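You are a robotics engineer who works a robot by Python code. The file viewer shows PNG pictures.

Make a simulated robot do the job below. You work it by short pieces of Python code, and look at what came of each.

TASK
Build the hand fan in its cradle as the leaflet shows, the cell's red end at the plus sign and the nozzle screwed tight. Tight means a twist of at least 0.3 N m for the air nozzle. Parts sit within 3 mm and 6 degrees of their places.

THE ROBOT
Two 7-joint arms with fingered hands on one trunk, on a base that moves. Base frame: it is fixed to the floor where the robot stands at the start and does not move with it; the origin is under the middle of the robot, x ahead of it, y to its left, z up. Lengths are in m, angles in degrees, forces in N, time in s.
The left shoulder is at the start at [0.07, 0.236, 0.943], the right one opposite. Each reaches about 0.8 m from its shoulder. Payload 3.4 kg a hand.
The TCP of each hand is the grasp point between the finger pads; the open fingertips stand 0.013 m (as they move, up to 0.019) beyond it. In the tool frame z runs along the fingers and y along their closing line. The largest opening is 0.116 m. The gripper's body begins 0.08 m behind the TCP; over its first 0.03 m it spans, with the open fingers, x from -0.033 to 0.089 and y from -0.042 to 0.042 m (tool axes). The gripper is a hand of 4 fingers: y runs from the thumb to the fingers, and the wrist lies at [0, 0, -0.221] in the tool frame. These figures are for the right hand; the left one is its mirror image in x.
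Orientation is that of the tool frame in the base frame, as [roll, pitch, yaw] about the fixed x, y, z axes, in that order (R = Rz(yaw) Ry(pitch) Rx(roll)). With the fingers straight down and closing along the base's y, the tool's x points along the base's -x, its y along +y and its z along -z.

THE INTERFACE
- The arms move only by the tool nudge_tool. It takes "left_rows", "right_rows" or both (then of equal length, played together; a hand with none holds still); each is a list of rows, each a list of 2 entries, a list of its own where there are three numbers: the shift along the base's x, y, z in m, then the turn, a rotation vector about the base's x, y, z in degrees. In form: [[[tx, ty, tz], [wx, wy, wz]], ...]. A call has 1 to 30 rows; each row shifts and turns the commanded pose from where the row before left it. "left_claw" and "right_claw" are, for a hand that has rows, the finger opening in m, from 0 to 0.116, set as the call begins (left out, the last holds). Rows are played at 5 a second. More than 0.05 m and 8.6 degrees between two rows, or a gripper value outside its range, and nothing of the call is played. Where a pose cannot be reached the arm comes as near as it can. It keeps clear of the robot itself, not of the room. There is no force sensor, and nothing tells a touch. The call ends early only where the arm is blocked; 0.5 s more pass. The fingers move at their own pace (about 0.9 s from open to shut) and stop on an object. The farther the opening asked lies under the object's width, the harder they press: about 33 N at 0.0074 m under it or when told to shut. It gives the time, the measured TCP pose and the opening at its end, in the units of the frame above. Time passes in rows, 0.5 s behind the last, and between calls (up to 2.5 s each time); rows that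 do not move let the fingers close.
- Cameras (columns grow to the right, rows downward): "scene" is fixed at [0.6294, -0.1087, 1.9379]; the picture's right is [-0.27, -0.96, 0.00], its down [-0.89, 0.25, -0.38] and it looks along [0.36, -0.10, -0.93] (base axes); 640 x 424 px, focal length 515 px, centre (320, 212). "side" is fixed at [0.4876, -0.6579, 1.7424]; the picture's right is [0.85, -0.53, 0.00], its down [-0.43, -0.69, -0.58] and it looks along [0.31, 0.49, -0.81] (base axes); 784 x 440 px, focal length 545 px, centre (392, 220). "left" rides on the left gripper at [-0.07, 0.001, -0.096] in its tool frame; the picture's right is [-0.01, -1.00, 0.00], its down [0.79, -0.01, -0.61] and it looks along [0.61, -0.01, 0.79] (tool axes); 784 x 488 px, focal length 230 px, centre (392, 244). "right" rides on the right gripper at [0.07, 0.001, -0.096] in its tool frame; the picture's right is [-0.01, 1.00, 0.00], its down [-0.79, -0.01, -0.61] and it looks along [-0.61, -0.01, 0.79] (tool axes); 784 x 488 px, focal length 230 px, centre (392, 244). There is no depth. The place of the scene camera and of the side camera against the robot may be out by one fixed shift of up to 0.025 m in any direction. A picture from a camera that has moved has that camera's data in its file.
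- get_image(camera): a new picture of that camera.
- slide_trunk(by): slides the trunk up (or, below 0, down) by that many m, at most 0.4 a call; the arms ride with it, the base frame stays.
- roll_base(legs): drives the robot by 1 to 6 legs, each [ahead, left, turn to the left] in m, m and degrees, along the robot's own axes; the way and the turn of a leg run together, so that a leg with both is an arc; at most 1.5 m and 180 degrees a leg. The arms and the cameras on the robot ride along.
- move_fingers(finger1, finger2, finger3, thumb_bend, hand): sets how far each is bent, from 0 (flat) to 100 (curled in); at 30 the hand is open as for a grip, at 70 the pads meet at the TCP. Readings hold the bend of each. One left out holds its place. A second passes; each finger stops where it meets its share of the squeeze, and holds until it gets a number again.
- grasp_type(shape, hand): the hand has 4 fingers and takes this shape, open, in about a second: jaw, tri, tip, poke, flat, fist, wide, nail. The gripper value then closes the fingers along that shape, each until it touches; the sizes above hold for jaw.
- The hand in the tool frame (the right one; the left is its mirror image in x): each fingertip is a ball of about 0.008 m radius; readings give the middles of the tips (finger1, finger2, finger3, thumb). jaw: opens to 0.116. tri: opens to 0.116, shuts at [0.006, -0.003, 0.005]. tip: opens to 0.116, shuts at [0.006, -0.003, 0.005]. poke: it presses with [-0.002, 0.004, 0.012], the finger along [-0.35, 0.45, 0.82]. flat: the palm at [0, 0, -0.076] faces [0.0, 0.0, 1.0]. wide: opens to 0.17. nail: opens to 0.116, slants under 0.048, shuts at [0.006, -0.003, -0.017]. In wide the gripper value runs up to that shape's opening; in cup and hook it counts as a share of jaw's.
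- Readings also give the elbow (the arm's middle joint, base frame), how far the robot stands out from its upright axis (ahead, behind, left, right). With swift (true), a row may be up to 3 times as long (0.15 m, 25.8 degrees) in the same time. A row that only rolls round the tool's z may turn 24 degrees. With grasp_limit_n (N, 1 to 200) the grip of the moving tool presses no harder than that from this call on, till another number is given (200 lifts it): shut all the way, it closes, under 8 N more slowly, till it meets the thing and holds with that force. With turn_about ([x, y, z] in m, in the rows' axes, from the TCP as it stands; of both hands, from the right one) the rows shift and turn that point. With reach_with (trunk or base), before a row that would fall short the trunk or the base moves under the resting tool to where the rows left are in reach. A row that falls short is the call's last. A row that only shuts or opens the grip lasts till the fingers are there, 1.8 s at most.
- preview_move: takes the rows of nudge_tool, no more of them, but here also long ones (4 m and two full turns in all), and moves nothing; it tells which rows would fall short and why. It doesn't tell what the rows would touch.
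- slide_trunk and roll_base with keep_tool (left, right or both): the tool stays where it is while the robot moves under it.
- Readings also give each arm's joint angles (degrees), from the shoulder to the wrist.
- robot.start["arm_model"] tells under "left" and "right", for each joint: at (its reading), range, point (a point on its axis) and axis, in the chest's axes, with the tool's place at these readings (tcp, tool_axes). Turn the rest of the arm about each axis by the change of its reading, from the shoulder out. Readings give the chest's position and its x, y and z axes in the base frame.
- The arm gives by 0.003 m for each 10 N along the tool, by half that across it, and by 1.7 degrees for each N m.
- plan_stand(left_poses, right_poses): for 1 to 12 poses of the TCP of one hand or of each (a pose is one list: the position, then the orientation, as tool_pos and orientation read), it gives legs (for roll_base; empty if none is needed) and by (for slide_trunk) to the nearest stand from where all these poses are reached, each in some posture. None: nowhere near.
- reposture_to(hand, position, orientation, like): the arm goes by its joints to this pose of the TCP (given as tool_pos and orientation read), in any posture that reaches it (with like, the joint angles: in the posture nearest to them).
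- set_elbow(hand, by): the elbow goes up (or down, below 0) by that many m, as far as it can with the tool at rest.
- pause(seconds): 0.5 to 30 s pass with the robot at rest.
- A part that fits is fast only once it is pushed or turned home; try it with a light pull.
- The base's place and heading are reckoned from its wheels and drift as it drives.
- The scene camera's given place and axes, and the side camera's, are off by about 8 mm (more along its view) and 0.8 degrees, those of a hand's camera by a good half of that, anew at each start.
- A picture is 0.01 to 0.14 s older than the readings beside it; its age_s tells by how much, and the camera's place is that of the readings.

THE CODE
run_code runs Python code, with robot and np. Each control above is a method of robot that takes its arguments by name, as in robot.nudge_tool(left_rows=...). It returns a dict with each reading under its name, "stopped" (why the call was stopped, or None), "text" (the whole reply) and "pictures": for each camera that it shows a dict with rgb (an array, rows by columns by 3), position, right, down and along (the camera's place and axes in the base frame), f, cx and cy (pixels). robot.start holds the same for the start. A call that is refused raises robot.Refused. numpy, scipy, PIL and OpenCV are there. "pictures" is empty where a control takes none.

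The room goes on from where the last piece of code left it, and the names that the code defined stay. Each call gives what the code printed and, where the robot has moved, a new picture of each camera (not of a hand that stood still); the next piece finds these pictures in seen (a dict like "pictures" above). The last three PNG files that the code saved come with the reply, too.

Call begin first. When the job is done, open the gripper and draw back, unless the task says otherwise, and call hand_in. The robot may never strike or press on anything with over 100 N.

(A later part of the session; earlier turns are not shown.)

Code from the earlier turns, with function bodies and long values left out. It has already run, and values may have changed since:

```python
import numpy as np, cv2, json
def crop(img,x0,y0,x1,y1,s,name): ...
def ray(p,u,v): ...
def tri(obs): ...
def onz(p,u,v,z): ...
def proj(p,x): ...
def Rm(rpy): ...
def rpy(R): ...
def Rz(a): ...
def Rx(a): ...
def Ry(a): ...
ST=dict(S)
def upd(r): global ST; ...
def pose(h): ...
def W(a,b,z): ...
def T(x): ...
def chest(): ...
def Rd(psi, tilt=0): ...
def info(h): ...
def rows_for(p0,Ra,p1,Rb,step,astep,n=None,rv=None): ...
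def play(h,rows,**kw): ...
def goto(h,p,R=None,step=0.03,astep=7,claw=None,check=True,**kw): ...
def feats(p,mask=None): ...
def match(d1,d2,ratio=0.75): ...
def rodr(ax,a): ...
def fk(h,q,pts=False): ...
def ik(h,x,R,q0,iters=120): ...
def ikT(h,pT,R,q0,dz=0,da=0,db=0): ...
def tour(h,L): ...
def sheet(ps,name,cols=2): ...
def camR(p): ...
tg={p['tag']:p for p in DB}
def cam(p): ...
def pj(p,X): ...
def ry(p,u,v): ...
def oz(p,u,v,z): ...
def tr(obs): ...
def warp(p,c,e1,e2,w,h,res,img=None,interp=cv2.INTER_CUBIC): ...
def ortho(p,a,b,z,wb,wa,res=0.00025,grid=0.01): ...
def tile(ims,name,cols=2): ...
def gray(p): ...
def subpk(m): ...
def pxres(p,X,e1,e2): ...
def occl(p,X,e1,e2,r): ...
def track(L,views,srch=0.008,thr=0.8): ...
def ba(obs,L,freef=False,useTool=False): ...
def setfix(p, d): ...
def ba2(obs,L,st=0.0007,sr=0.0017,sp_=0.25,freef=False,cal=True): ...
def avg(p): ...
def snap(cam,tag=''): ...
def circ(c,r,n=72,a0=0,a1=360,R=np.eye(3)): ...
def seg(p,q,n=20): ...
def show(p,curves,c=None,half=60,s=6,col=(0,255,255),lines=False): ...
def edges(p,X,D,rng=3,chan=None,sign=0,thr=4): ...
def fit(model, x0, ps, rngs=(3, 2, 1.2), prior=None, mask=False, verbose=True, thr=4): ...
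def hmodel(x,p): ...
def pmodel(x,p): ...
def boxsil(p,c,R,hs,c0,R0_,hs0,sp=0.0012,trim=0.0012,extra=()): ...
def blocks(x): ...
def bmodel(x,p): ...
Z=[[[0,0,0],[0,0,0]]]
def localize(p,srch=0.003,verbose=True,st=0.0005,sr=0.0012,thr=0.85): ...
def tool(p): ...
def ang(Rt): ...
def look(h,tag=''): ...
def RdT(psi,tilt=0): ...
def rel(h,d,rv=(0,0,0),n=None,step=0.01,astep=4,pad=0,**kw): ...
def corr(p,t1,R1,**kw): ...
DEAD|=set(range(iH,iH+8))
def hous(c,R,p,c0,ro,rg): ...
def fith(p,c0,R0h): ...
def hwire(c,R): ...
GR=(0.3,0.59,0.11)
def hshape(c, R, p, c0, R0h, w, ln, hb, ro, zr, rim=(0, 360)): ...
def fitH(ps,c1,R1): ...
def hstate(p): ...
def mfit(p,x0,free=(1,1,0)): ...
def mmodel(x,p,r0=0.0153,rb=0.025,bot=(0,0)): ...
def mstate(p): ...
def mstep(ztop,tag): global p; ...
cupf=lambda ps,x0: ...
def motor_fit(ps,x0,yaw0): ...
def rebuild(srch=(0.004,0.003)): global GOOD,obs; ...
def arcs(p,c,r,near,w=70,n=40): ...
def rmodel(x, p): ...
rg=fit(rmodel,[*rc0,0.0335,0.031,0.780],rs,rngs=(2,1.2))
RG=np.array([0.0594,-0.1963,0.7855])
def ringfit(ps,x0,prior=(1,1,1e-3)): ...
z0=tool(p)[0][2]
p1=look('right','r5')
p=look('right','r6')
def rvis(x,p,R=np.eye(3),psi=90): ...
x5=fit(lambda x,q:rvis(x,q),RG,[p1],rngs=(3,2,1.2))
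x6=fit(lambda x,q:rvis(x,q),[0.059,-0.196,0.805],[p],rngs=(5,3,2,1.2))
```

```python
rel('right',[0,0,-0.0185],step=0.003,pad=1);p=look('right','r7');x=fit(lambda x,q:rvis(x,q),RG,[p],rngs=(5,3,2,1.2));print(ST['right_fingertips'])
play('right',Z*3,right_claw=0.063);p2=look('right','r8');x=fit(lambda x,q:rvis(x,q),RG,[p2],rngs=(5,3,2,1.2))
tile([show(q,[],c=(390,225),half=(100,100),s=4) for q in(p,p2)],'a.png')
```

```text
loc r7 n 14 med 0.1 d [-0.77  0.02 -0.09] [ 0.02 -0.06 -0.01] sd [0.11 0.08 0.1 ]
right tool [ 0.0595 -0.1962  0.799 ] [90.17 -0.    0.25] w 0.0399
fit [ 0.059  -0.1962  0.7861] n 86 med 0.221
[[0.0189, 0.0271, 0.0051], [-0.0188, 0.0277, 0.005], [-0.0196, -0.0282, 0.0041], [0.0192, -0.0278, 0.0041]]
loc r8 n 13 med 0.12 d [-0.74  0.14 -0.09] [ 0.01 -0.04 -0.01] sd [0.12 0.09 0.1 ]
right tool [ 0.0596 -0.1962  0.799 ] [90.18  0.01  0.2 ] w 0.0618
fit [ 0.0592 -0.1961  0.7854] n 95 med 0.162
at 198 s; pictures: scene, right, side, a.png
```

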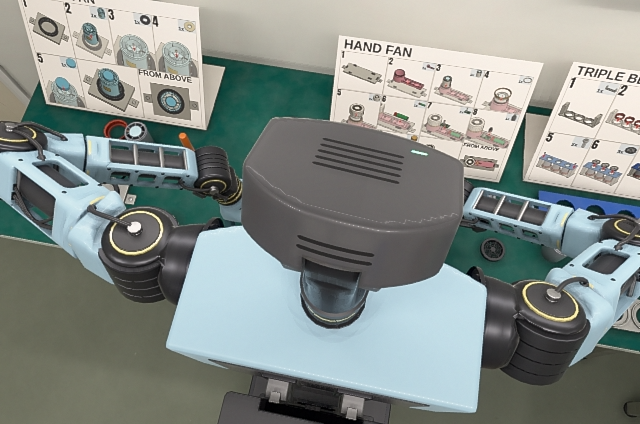

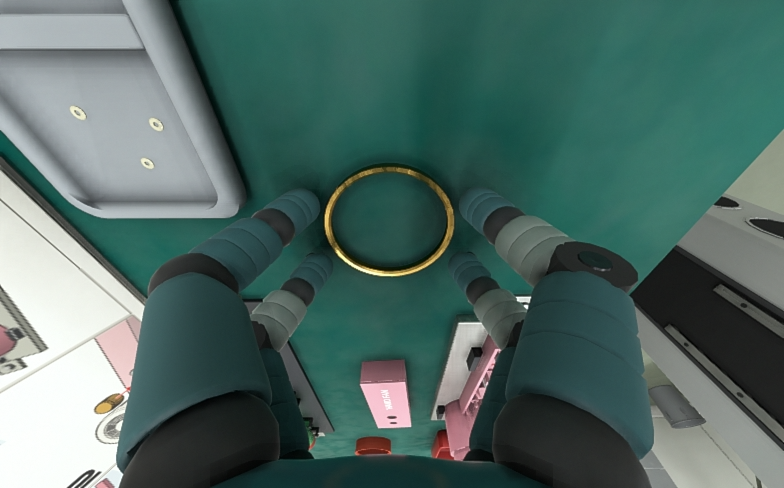

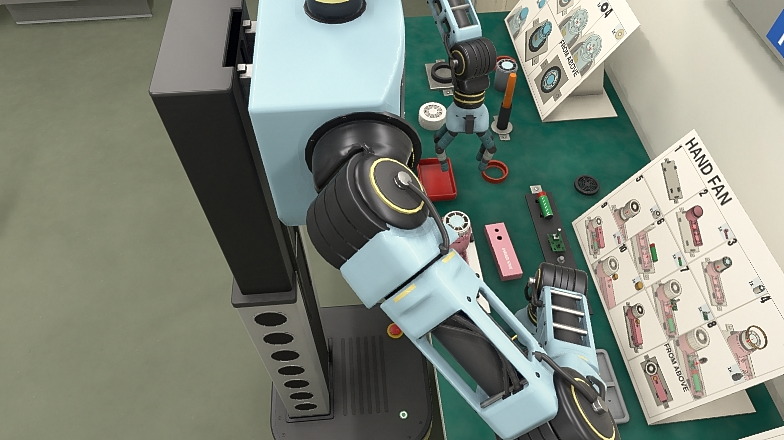

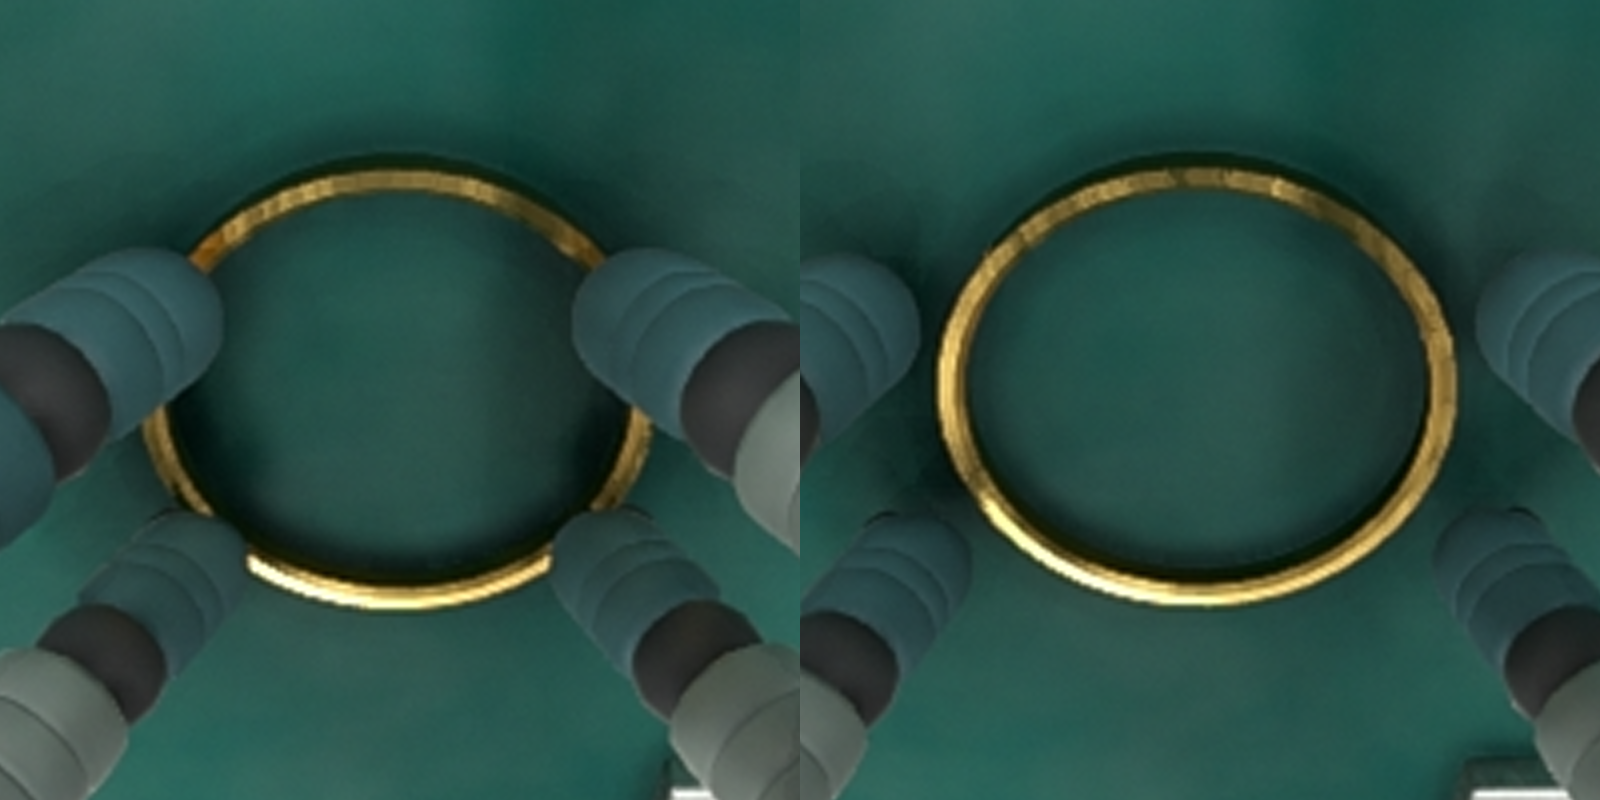

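```python
p=p2;corr(p,[0.0592,-0.1962,0.7938],RdT(90),step=0.003,pad=1)
play('right',Z*8,right_claw=0.0,grasp_limit_n=6)
rel('right',[0,0,0.012],step=0.003,pad=1);p=look('right','r9');t=tool(p)[0];x=fit(lambda x,q:rvis(x,q),t+[0,0,-0.0129],[p],rngs=(5,3,2,1.2));print(x-t)
if x[2]>0.789:
    rel('right',[0.002,0.085,0.003],step=0.008)
    rel('right',[0,0,0.016],step=0.004,pad=1);p=look('right','r10');t=tool(p)[0];x=fit(lambda x,q:rvis(x,q),t+[0,0,-0.0129],[p],rngs=(5,3,2,1.2));print(x-t)
```

```text
loc r9 n 12 med 0.18 d [-0.08  0.15 -0.43] [ 0.06 -0.07 -0.04] sd [0.15 0.12 0.14]
right tool [ 0.0597 -0.1969  0.8065] [90.16 -0.08 -0.25] w 0.0413
fit [ 0.0589 -0.1974  0.7941] n 84 med 0.197
[-0.0008 -0.0005 -0.0125]
loc r10 n 27 med 0.21 d [-0.22  1.04  0.8 ] [-0.01 -0.14  0.01] sd [0.1  0.06 0.06]
right tool [ 0.0611 -0.1121  0.8244] [90.21 -0.06 -0.29] w 0.0001
fit [ 0.0613 -0.1075  0.8049] n 6 med 0.084
[ 0.0002  0.0046 -0.0195]
at 206 s; pictures: scene, right, side
```

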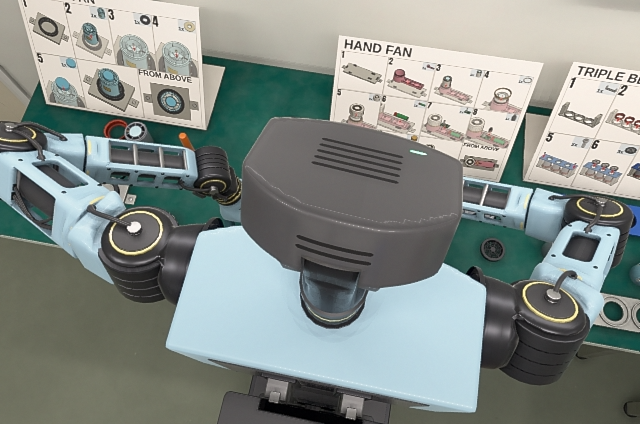

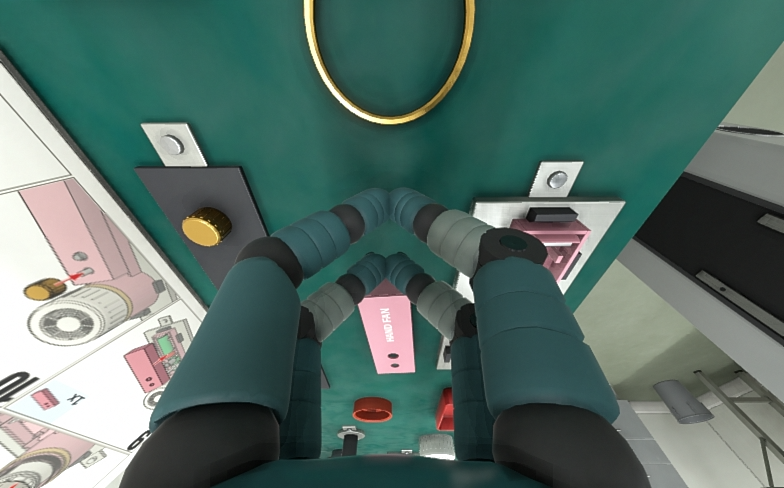

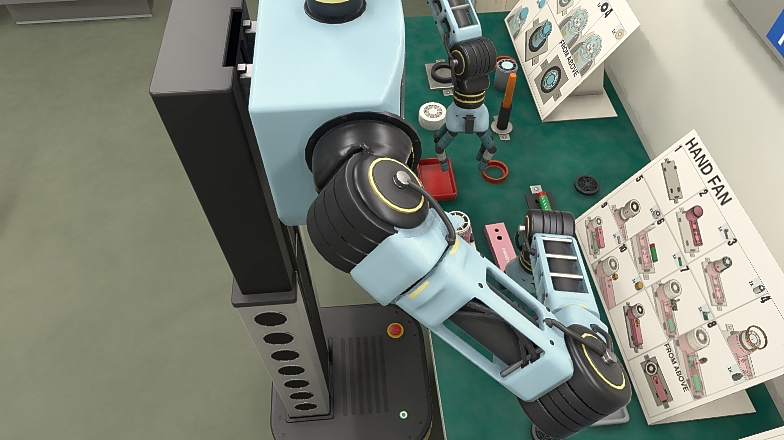

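```python
goto('right',W(0.08,-0.06,0.90),Rd(90),claw=0.06)
goto('left',W(0.06,0.13,0.93),Rd(90,-20));
goto('left',W(0.07,0.06,0.90),Rd(90,-25),claw=0.10);info('left')
ims=[]
for s_ in['tip','tri','nail']:
    r=upd(robot.grasp_type(shape=s_,hand='right'))
    for w in[0.067,0.04,0.02,0.01,0.0]:
        play('right',Z*3,right_claw=w,grasp_limit_n=10);print(s_,w,ST['right_gripper_width'],ST['right_fingertips'],ST['right_bend'])
        if w in(0.067,0.02,0.0):
            q=snap('right');ims.append(cv2.resize(q['rgb'][110:410,190:590],None,fx=1.3,fy=1.3,interpolation=cv2.INTER_CUBIC))
    q=snap('left','sh_'+s_)
tile(ims,'a.png',3)
tile([show(tg['sh_'+s_],[],c=T(pose('right')[0]),half=(65,65),s=4) for s_ in['tip','tri','nail']],'b.png',3)
```

```text
left T [0.0678 0.0617 0.8986] rot zyx [90.1 24.6  0. ] w 0.0994 q [74.7, 48.4, -113.6, 116.7, -109.4, 40.8, 72.6] elbowT [-0.018  0.409  1.244]
tip 0.067 0.0662 [[0.0192, 0.041, 0.0049], [-0.0193, 0.0419, 0.0046], [-0.0187, -0.0404, 0.0049], [0.0181, -0.0412, 0.0034]] [47.0, 47.0, 47.0, 48.0]
tip 0.04 0.0395 [[0.0186, 0.028, 0.0051], [-0.0186, 0.0277, 0.0052], [-0.019, -0.0276, 0.0049], [0.0195, -0.028, 0.0049]] [56.0, 56.0, 56.0, 56.0]
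tip 0.02 0.02 [[0.0188, 0.0172, 0.0039], [-0.0188, 0.0176, 0.0051], [-0.0188, -0.017, 0.0042], [0.0196, -0.0181, 0.0043]] [64.0, 63.0, 63.0, 63.0]
tip 0.01 0.0091 [[0.0182, 0.0081, 0.0023], [-0.0192, 0.0079, 0.0027], [-0.0188, -0.0086, 0.0031], [0.0198, -0.0096, 0.0033]] [71.0, 70.0, 70.0, 67.0]
tip 0.0 0.0001 [[0.0195, 0.0045, 0.005], [-0.0201, 0.0045, 0.0049], [-0.019, -0.0056, 0.0041], [0.0187, -0.0053, 0.0044]] [71.0, 71.0, 71.0, 70.0]
tri 0.067 0.0674 [[0.0194, 0.0413, 0.0046], [-0.0189, 0.0412, 0.0044], [-0.0198, -0.0421, 0.0048], [0.0189, -0.0414, 0.0049]] [47.0, 47.0, 47.0, 47.0]
tri 0.04 0.0393 [[0.0186, 0.027, 0.0052], [-0.0193, 0.0274, 0.005], [-0.0193, -0.0282, 0.0052], [0.0185, -0.0281, 0.0046]] [57.0, 57.0, 56.0, 56.0]
tri 0.02 0.0185 [[0.019, 0.0174, 0.0037], [-0.0191, 0.0171, 0.0032], [-0.0185, -0.0179, 0.0049], [0.019, -0.0183, 0.0059]] [63.0, 64.0, 63.0, 64.0]
tri 0.01 0.0099 [[0.0194, 0.0127, 0.0042], [-0.0202, 0.0129, 0.005], [-0.019, -0.0128, 0.0049], [0.0196, -0.0125, 0.0041]] [67.0, 67.0, 67.0, 66.0]
tri 0.0 0.0 [[0.0194, 0.0062, 0.0052], [-0.0191, 0.0046, 0.0058], [-0.0189, -0.0059, 0.0039], [0.0191, -0.0041, 0.0037]] [71.0, 71.0, 71.0, 70.0]
nail 0.067 0.0671 [[0.0185, 0.0413, 0.0014], [-0.019, 0.0407, -0.0004], [-0.0192, -0.04, -0.0008], [0.0187, -0.0419, 0.0006]] [48.0, 48.0, 48.0, 48.0]
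nail 0.04 0.0411 [[0.019, 0.0256, -0.0151], [-0.0189, 0.0255, -0.0152], [-0.0188, -0.0254, -0.0163], [0.0197, -0.0252, -0.0145]] [60.0, 60.0, 61.0, 48.0]
nail 0.02 0.0194 [[0.0193, 0.0169, -0.0159], [-0.0197, 0.0176, -0.0171], [-0.0186, -0.0183, -0.018], [0.0182, -0.0173, -0.0166]] [69.0, 69.0, 68.0, 48.0]
nail 0.01 0.0097 [[0.0197, 0.0126, -0.0174], [-0.0196, 0.0115, -0.0163], [-0.019, -0.0116, -0.0167], [0.019, -0.0132, -0.0174]] [72.0, 72.0, 72.0, 48.0]
nail 0.0 0.0001 [[0.019, 0.005, -0.0179], [-0.0189, 0.0054, -0.018], [-0.019, -0.0058, -0.0182], [0.0183, -0.0052, -0.0178]] [77.0, 77.0, 77.0, 55.0]
at 234 s; pictures: scene, right, left, side, a.png, b.png
```

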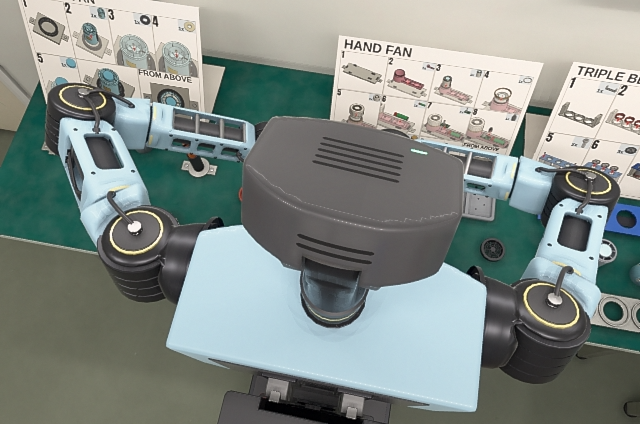

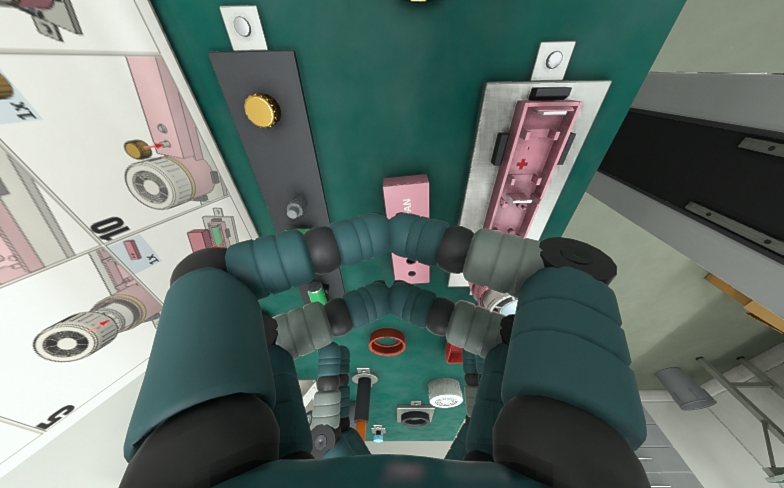

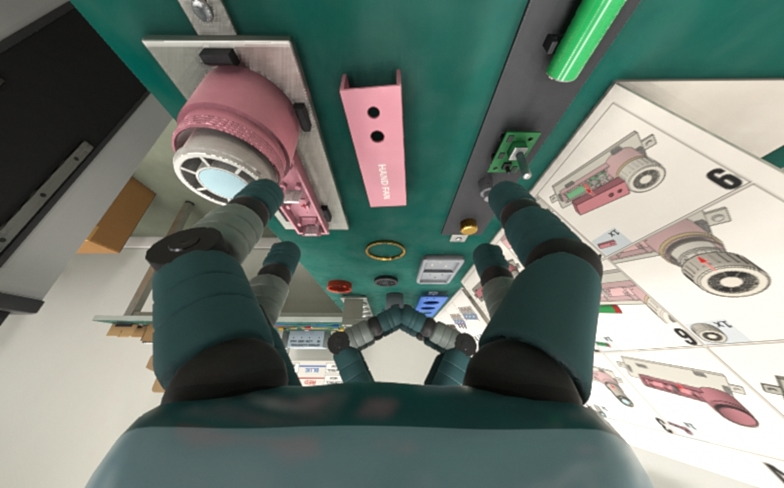

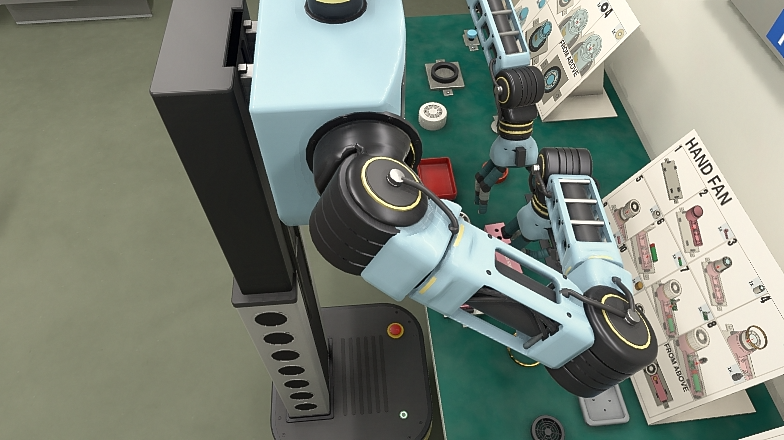

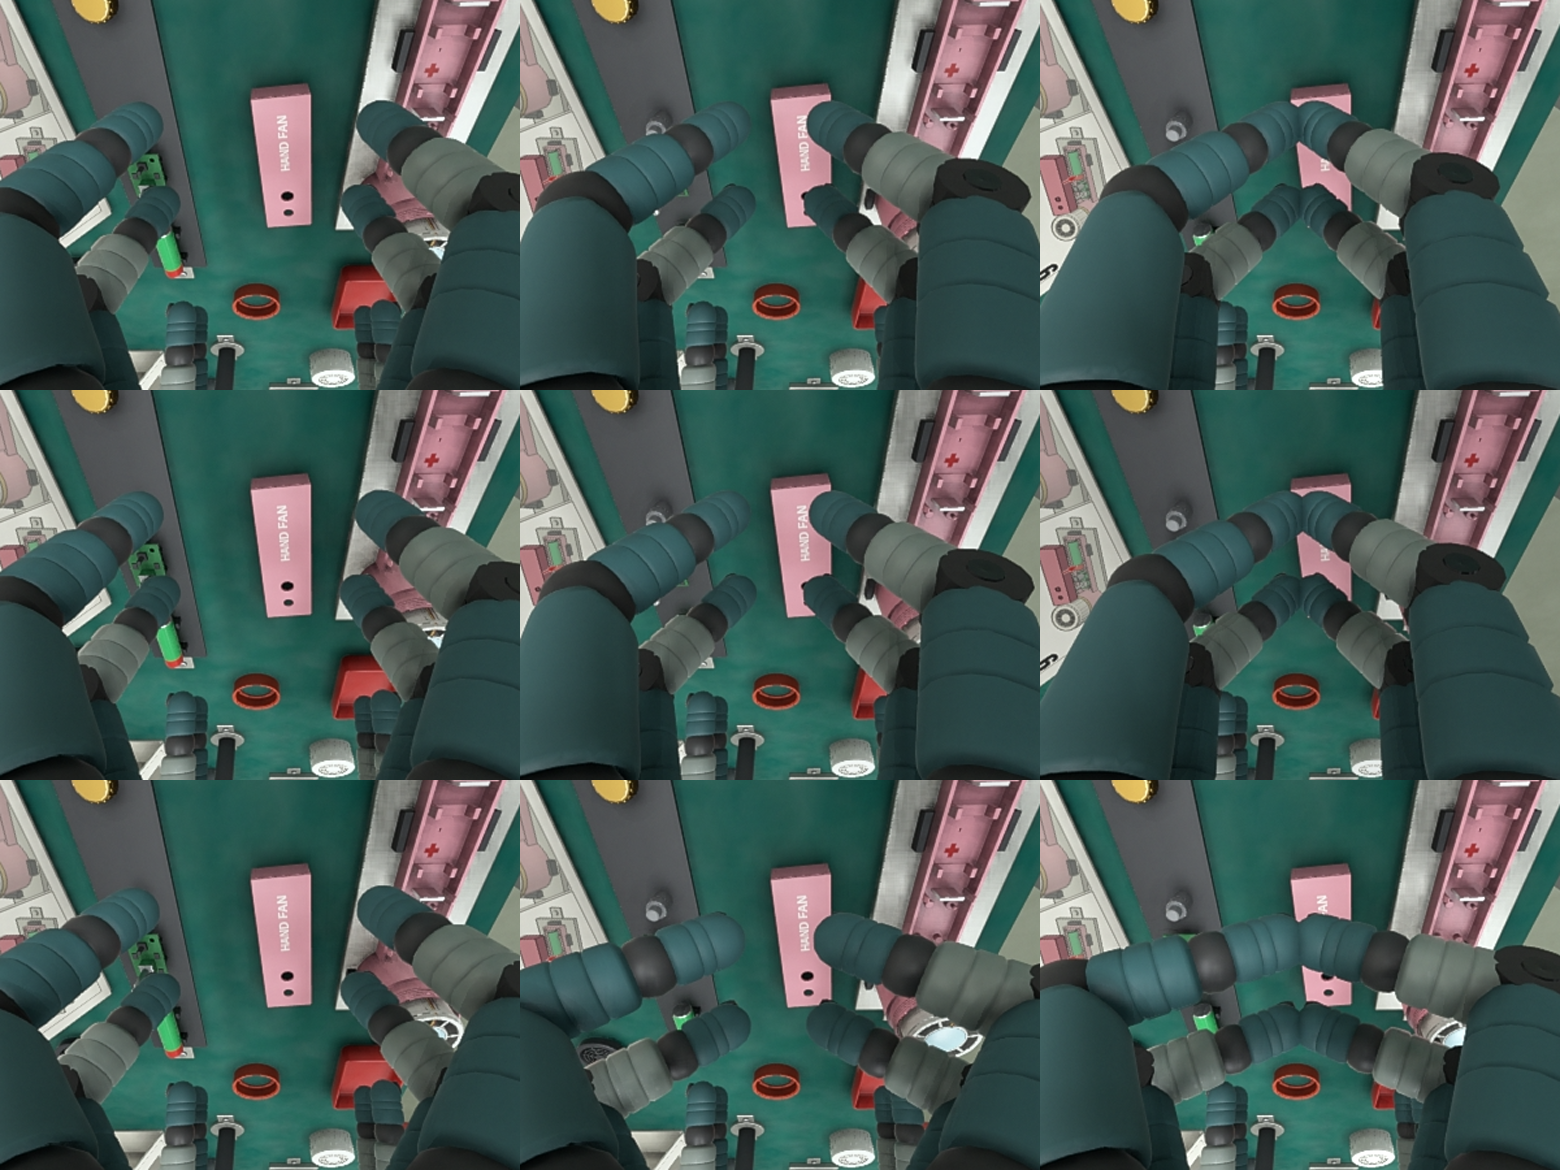

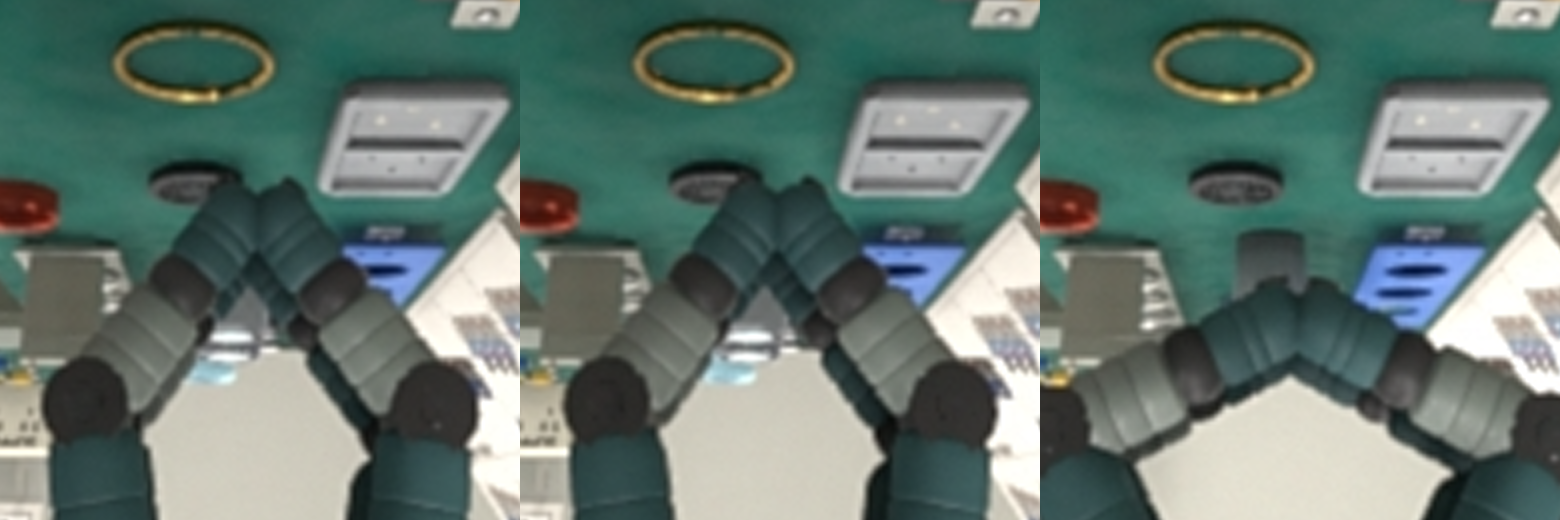

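```python
goto('left',W(0.03,0.19,0.92),Rd(90,-10))
upd(robot.grasp_type(shape='jaw',hand='right'))
goto('right',W(0.06,-0.185,0.84),Rd(90),claw=0.07);p=look('right','r11')
x=oz(tg['r10'],389,122,0.7855);print(x)
rc0=np.array([x[0],x[1]-0.0325,0.7855]);RG=fit(lambda x,q:rvis([x[0],x[1],0.7855],q),rc0[:2],[p],rngs=(5,3,1.2));RG=np.r_[RG,0.7855];DEAD.add(13)
corr(p,[RG[0]+0.0004,RG[1],0.801],RdT(90),pad=1,right_claw=0.063);p=look('right','r12');x=fit(lambda x,q:rvis(x,q),RG,[p],rngs=(3,2,1.2))
corr(p,[x[0]+0.0004,x[1],0.7928],RdT(90),step=0.003,pad=1);p=look('right','r13')
play('right',Z*8,right_claw=0.0,grasp_limit_n=1.5)
def rstate(tag):
    p=snap('right',tag);localize(p,verbose=False);t=tool(p)[0];best=None
    x=fit(lambda x,q:rvis(x,q),t+RIN,[p],rngs=(5,3,2,1.2),verbose=False);print(tag,round(ST['time_s'],1),'tool',t,'ring-tool',((x-t)*1e3).round(2),'w',ST['right_gripper_width'],np.abs(np.array(ST['right_fingertips'])[:,1]).mean().round(4));return p,x
RIN=np.array([-0.0004,0,-0.008])
p,x=rstate('r14')
rel('right',[0,0,0.005],n=2);p,x=rstate('r15')
play('right',Z*3);p,x=rstate('r16')
play('right',Z*8);p,x=rstate('r17')
```

```text
loc r11 n 19 med 0.3 d [-0.04  0.08  0.09] [-0.04 -0.02 -0.02] sd [0.13 0.13 0.17]
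right tool [ 0.0584 -0.1851  0.84  ] [90.24 -0.2   0.24] w 0.0675
[ 0.0609 -0.1589  0.7855]
fit [ 0.0604 -0.1915] n 89 med 0.181
loc r12 n 11 med 0.21 d [ 0.47  0.23 -0.72] [ 0.04 -0.11 -0.05] sd [0.13 0.1  0.1 ]
right tool [ 0.0608 -0.1929  0.7992] [89.74 -0.24 -0.08] w 0.0629
fit [ 0.0603 -0.1914  0.7854] n 95 med 0.136
loc r13 n 10 med 0.29 d [-0.53  0.52  0.05] [-0.02  0.05 -0.05] sd [0.19 0.1  0.12]
right tool [ 0.0606 -0.1908  0.794 ] [90.2   0.24 -0.05] w 0.0629
r14 242.6 tool [ 0.0604 -0.1906  0.7945] ring-tool [-1.06 -0.42 -9.02] w 0.0514 0.0336
r15 243.6 tool [ 0.0604 -0.1916  0.7979] ring-tool [ -0.87  -0.04 -12.45] w 0.0449 0.03
r16 244.4 tool [ 0.0605 -0.1915  0.7984] ring-tool [ -1.44  -0.07 -12.92] w 0.0379 0.0281
r17 246.1 tool [ 0.0605 -0.1915  0.7983] ring-tool [ -1.38  -0.06 -12.92] w 0.0379 0.0281
at 246 s; pictures: scene, right, left, side
```

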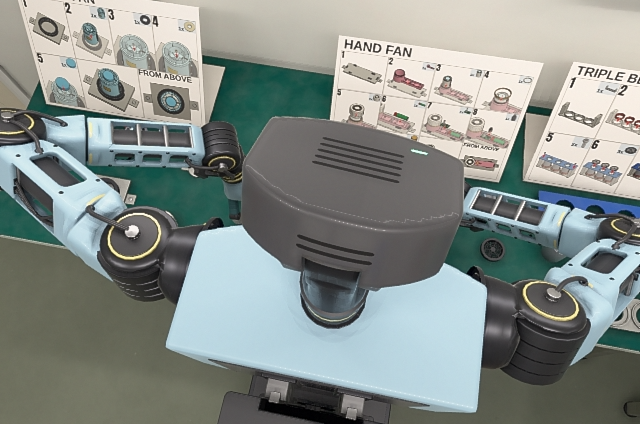

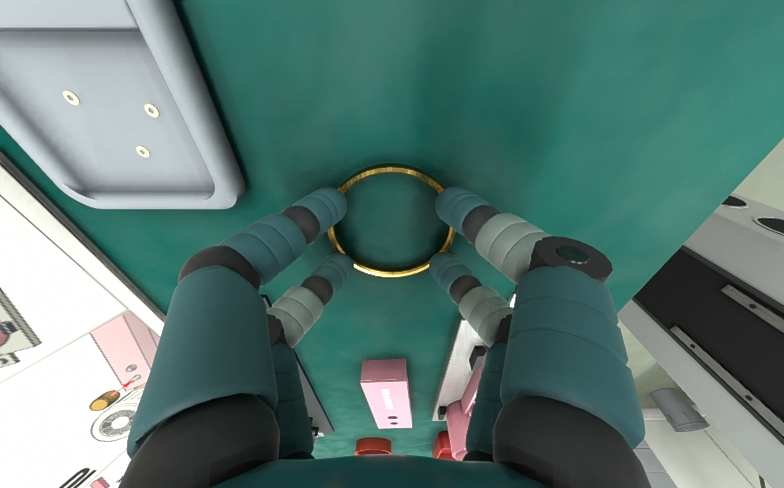

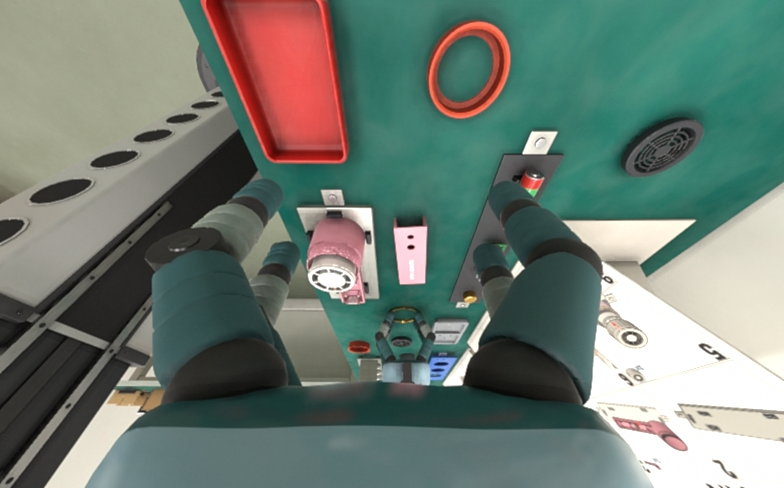

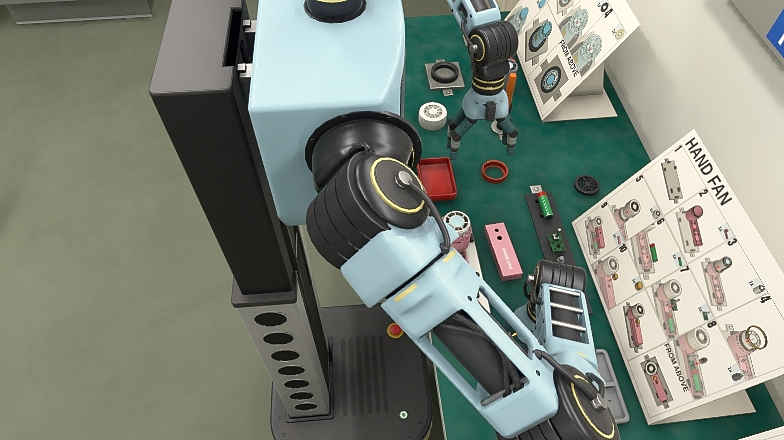

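```python
play('right',Z*3,right_claw=0.063,grasp_limit_n=5)
rel('right',[0,0,0.02],step=0.007)
upd(robot.grasp_type(shape='nail',hand='right'))
for w in[0.060,0.056,0.052,0.048,0.044,0.05]:
    play('right',Z*4,right_claw=w);f=np.array(ST['right_fingertips']);print(w,ST['right_gripper_width'],np.abs(f[:,1]).mean().round(4),f[:,2].mean().round(4),ST['right_bend'])
p=look('right','r18');x=fit(lambda x,q:rvis([x[0],x[1],0.7855],q),RG[:2],[p],rngs=(5,3,1.2));RG=np.r_[x,0.7855]
```

```text
0.06 0.0597 0.038 -0.006 [50.0, 50.0, 50.0, 48.0]
0.056 0.0567 0.0315 -0.0081 [55.0, 56.0, 56.0, 48.0]
0.052 0.0523 0.0318 -0.0111 [55.0, 55.0, 55.0, 48.0]
0.048 0.0487 0.0283 -0.0132 [58.0, 58.0, 58.0, 48.0]
0.044 0.044 0.0274 -0.015 [59.0, 59.0, 59.0, 48.0]
0.05 0.0496 0.03 -0.0128 [57.0, 57.0, 57.0, 48.0]
loc r18 n 12 med 0.17 d [ 0.8   0.31 -0.21] [ 0.02  0.01 -0.05] sd [0.21 0.12 0.18]
right tool [ 0.0607 -0.1913  0.8183] [90.23  0.28 -0.03] w 0.0496
fit [ 0.0591 -0.1916] n 88 med 0.158
at 257 s; pictures: scene, right, side
```

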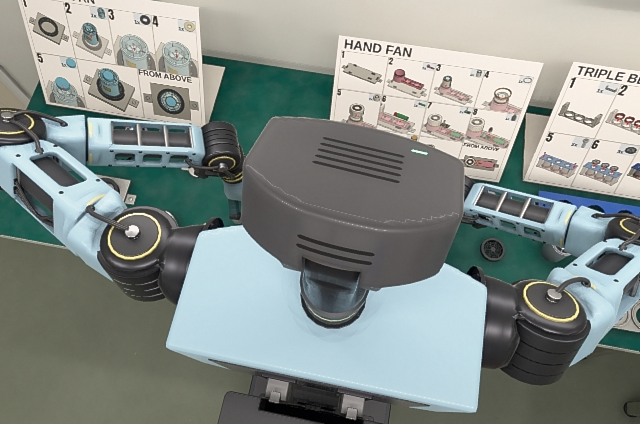

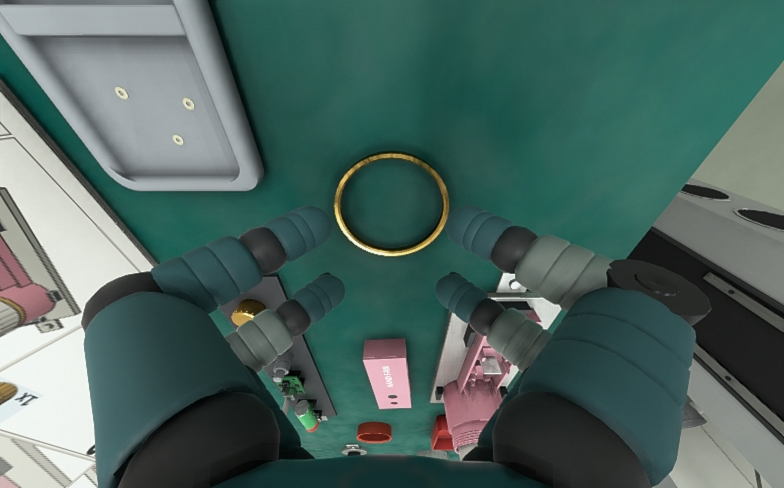

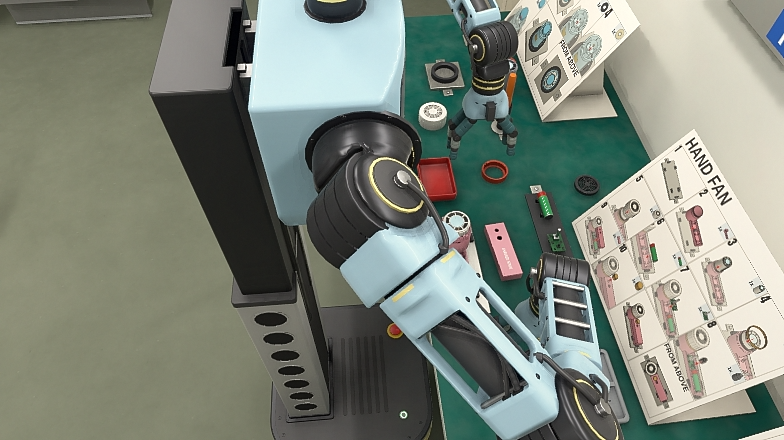

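```python
def tips(h='right'):
    f=np.array(ST[h+'_fingertips']);return 'w %.4f y %s z %s'%(ST[h+'_gripper_width'],f[:,1],f[:,2])
play('right',Z*8,right_claw=0.057);print(tips())
play('right',Z*5);print(tips())
f=np.array(ST['right_fingertips']);zt=0.7800+f[:,2].mean()+0.0083;print(zt)
p=look('right','r19');corr(p,[RG[0]+0.0006,RG[1],zt+0.008],RdT(90),step=0.007,pad=1);p=look('right','r20');x=fit(lambda x,q:rvis([x[0],x[1],0.7855],q),RG[:2],[p],rngs=(5,3,1.2));print(tips())
tile([show(p,[],c=(390,240),half=(130,100),s=5)],'a.png',1)
```

```text
w 0.0569 y [ 0.0365  0.0361 -0.0361 -0.0353] z [-0.0082 -0.0079 -0.0086 -0.0083]
w 0.0569 y [ 0.0365  0.0361 -0.0361 -0.0353] z [-0.0082 -0.0079 -0.0086 -0.0083]
0.78005
loc r19 n 14 med 0.2 d [ 0.69  0.37 -0.2 ] [ 0.02 -0.01 -0.07] sd [0.19 0.11 0.17]
right tool [ 0.0606 -0.1912  0.8183] [90.22  0.28 -0.05] w 0.0569
loc r20 n 4 med 0.03 d [ 0.22  0.32 -0.82] [ 0.02  0.04 -0.08] sd [0.21 0.11 0.11]
right tool [ 0.0598 -0.1916  0.7878] [89.69  0.17  0.06] w 0.0569
fit [ 0.0593 -0.1916] n 96 med 0.231
w 0.0569 y [ 0.0365  0.0361 -0.0361 -0.0353] z [-0.0082 -0.0079 -0.0086 -0.0083]
at 262 s; pictures: scene, right, side, a.png
```

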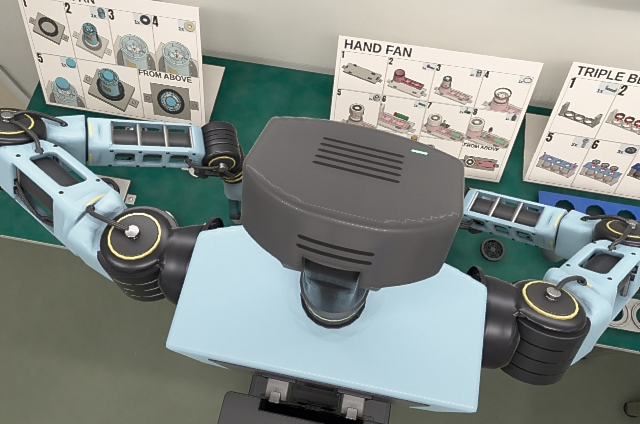

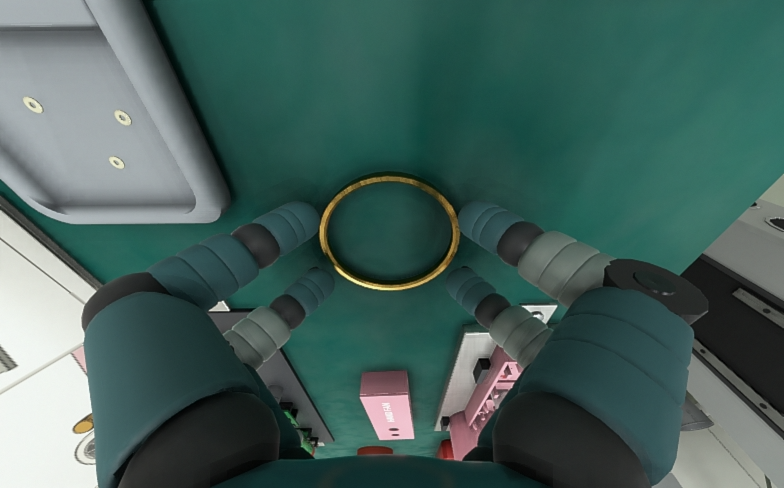

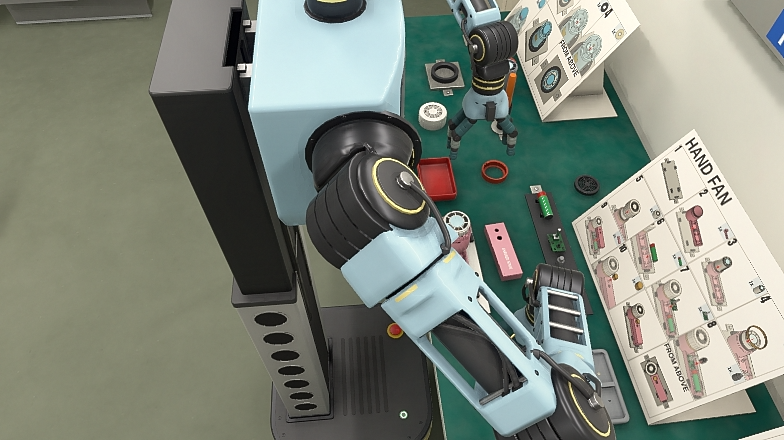

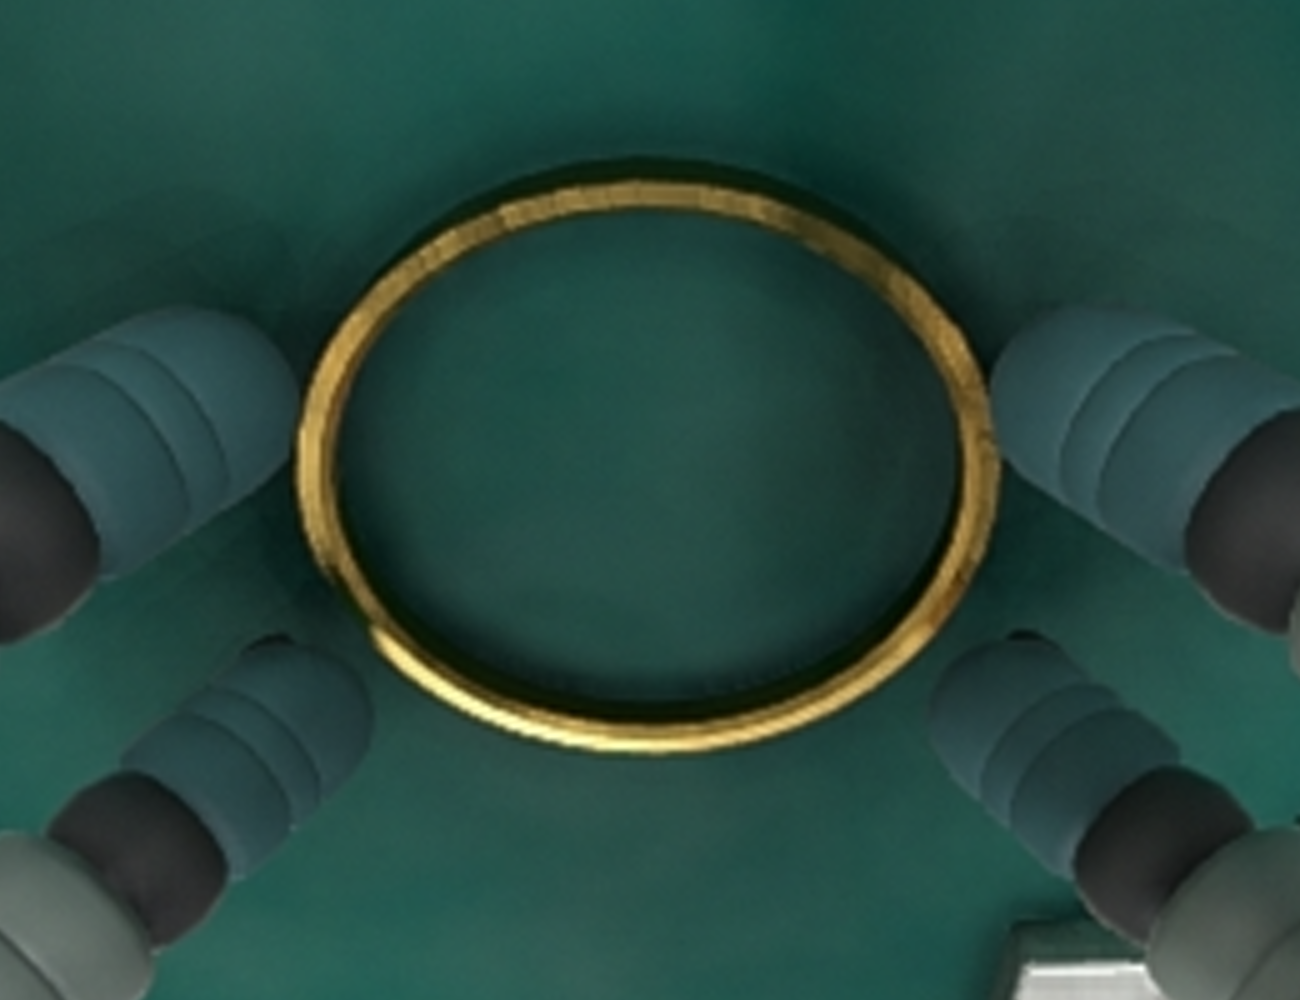

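```python
rel('right',[0,0,-0.0098],n=3,pad=1);p=look('right','r21');print(tips())
play('right',Z*6,right_claw=0.0,grasp_limit_n=5)
RIN=np.array([-0.0004,0,0.006]);p1,x=rstate('r22');print(tips())
rel('right',[0,0,0.008],n=2,pad=1);RIN=np.array([-0.0004,0,0.003]);p,x=rstate('r23');print(tips())
play('right',Z*8);p,x=rstate('r24');print(tips())
tile([show(q,rvis(x,q) if q is p else [],c=(390,245),half=(100,80),s=4) for q in(p1,p)],'a.png')
```

```text
loc r21 n 3 med 0.03 d [-0.22 -0.38 -0.45] [-0.02 -0.01  0.02] sd [0.23 0.27 0.26]
right tool [ 0.0601 -0.1915  0.781 ] [89.82  0.13 -0.06] w 0.0569
w 0.0569 y [ 0.0365  0.0361 -0.0361 -0.0353] z [-0.0082 -0.0079 -0.0086 -0.0083]
r22 264.0 tool [ 0.0601 -0.1906  0.7801] ring-tool [-0.81 -0.81  5.17] w 0.0499 0.0302
w 0.0499 y [ 0.0304  0.0303 -0.0302 -0.03  ] z [-0.012  -0.0122 -0.0121 -0.0113]
r23 264.8 tool [ 0.0601 -0.1913  0.785 ] ring-tool [-0.75 -0.62  4.6 ] w 0.0499 0.0302
w 0.0499 y [ 0.0304  0.0303 -0.0302 -0.03  ] z [-0.012  -0.0122 -0.0121 -0.0113]
r24 266.5 tool [ 0.0602 -0.1913  0.7851] ring-tool [-0.73 -0.64  4.64] w 0.0499 0.0302
w 0.0499 y [ 0.0304  0.0303 -0.0302 -0.03  ] z [-0.012  -0.0122 -0.0121 -0.0113]
at 267 s; pictures: scene, right, side, a.png
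```

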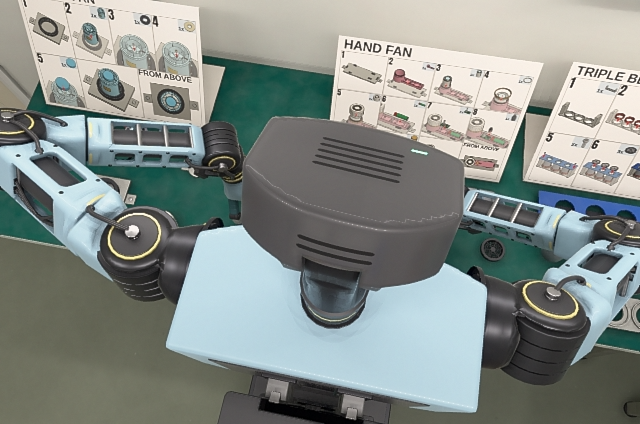

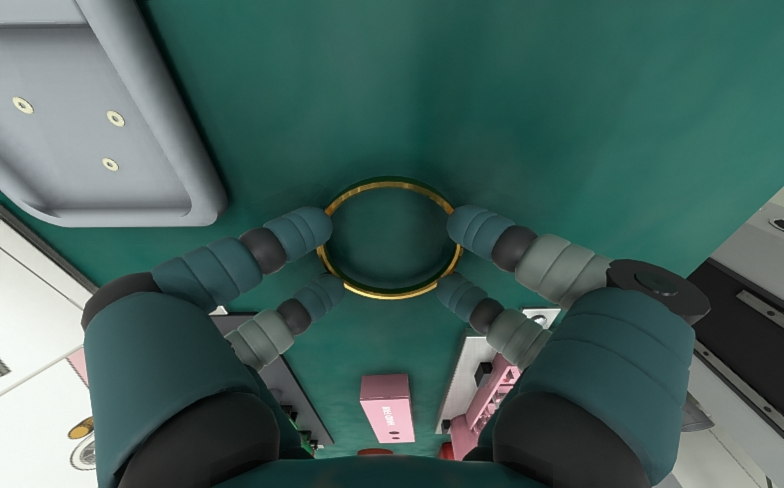

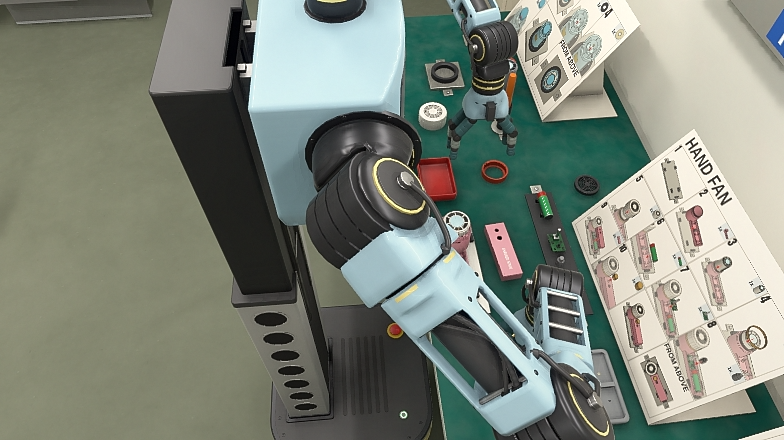

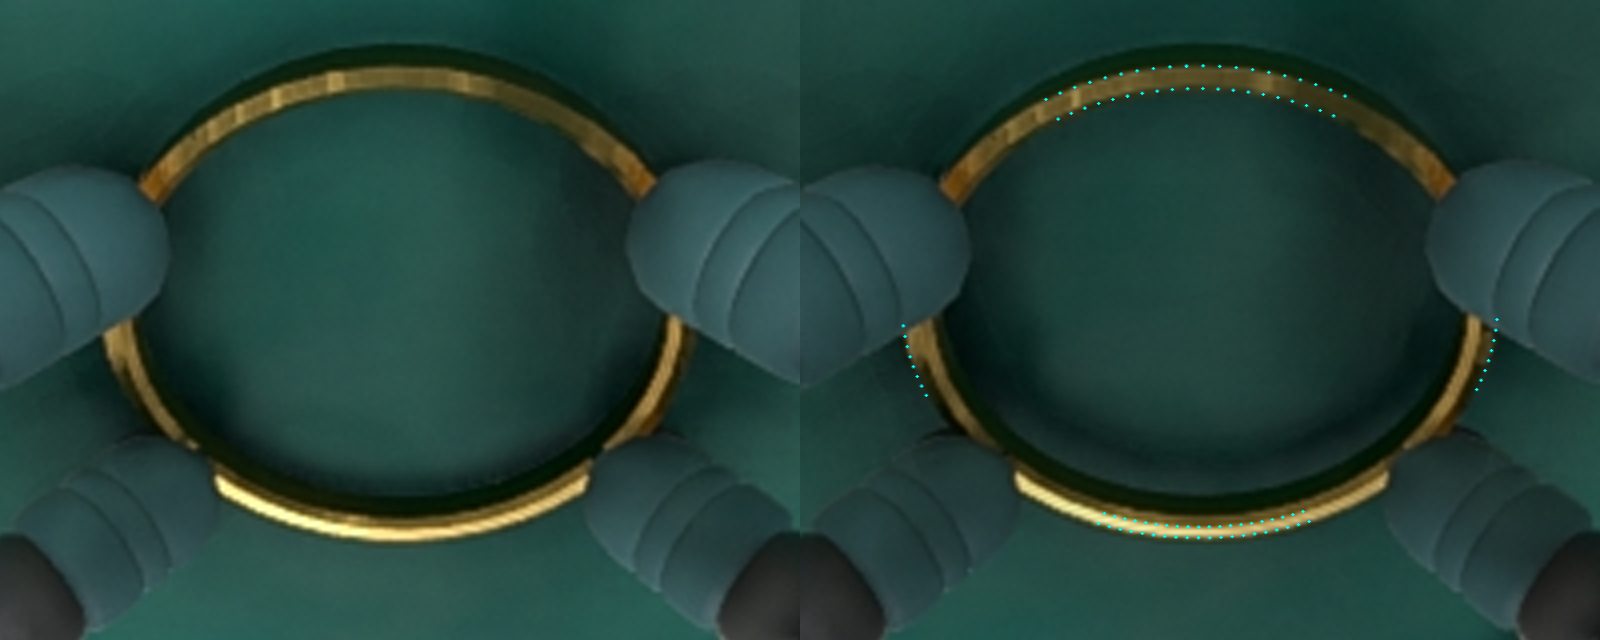

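```python
RIN=np.array([-0.0007,-0.0006,0.0046])
rel('right',[0,0,0.02],step=0.005)
rel('right',[-0.003,0.09,0.0],step=0.012,pad=1);p,x=rstate('r25')
if abs(ST['right_gripper_width']-0.05)<0.002:
    rel('right',[-0.03,0.03,0.075],step=0.008,pad=1)
    goto('right',W(-0.0344,0.0536,0.875),Rd(90),step=0.01)
    tour('left',[(0.0,0.19,0.88,85,15,'')]);pl=look('left','o8');p,x=rstate('r26')
    tile([show(p,rvis(x,p),c=(390,225),half=(100,100),s=4),show(pl,[circ(x,0.0335,50)],c=(367,310),half=(50,50),s=8)],'a.png')
```

```text
r25 270.4 tool [ 0.0576 -0.1003  0.8064] ring-tool [-0.51 -0.63  4.53] w 0.0503 0.0302
left T [-0.0023  0.1882  0.881 ] rot zyx [85.  15.1 -0.1] w 0.0995 q [77.4, 71.3, -124.2, 129.5, -118.2, 45.7, 60.5] elbowT [-0.106  0.474  1.265]
loc o8 n 43 med 0.09 d [-0.21  0.66  0.41] [ 0.07 -0.01  0.12] sd [0.14 0.1  0.09]
left tool [-0.0019  0.1897  0.8816] [85.17 15.01 -0.14] w 0.0995
r26 277.3 tool [-0.0345  0.0562  0.8749] ring-tool [-0.57  0.66  2.65] w 0.0503 0.03
at 277 s; pictures: scene, right, left, side, a.png
```

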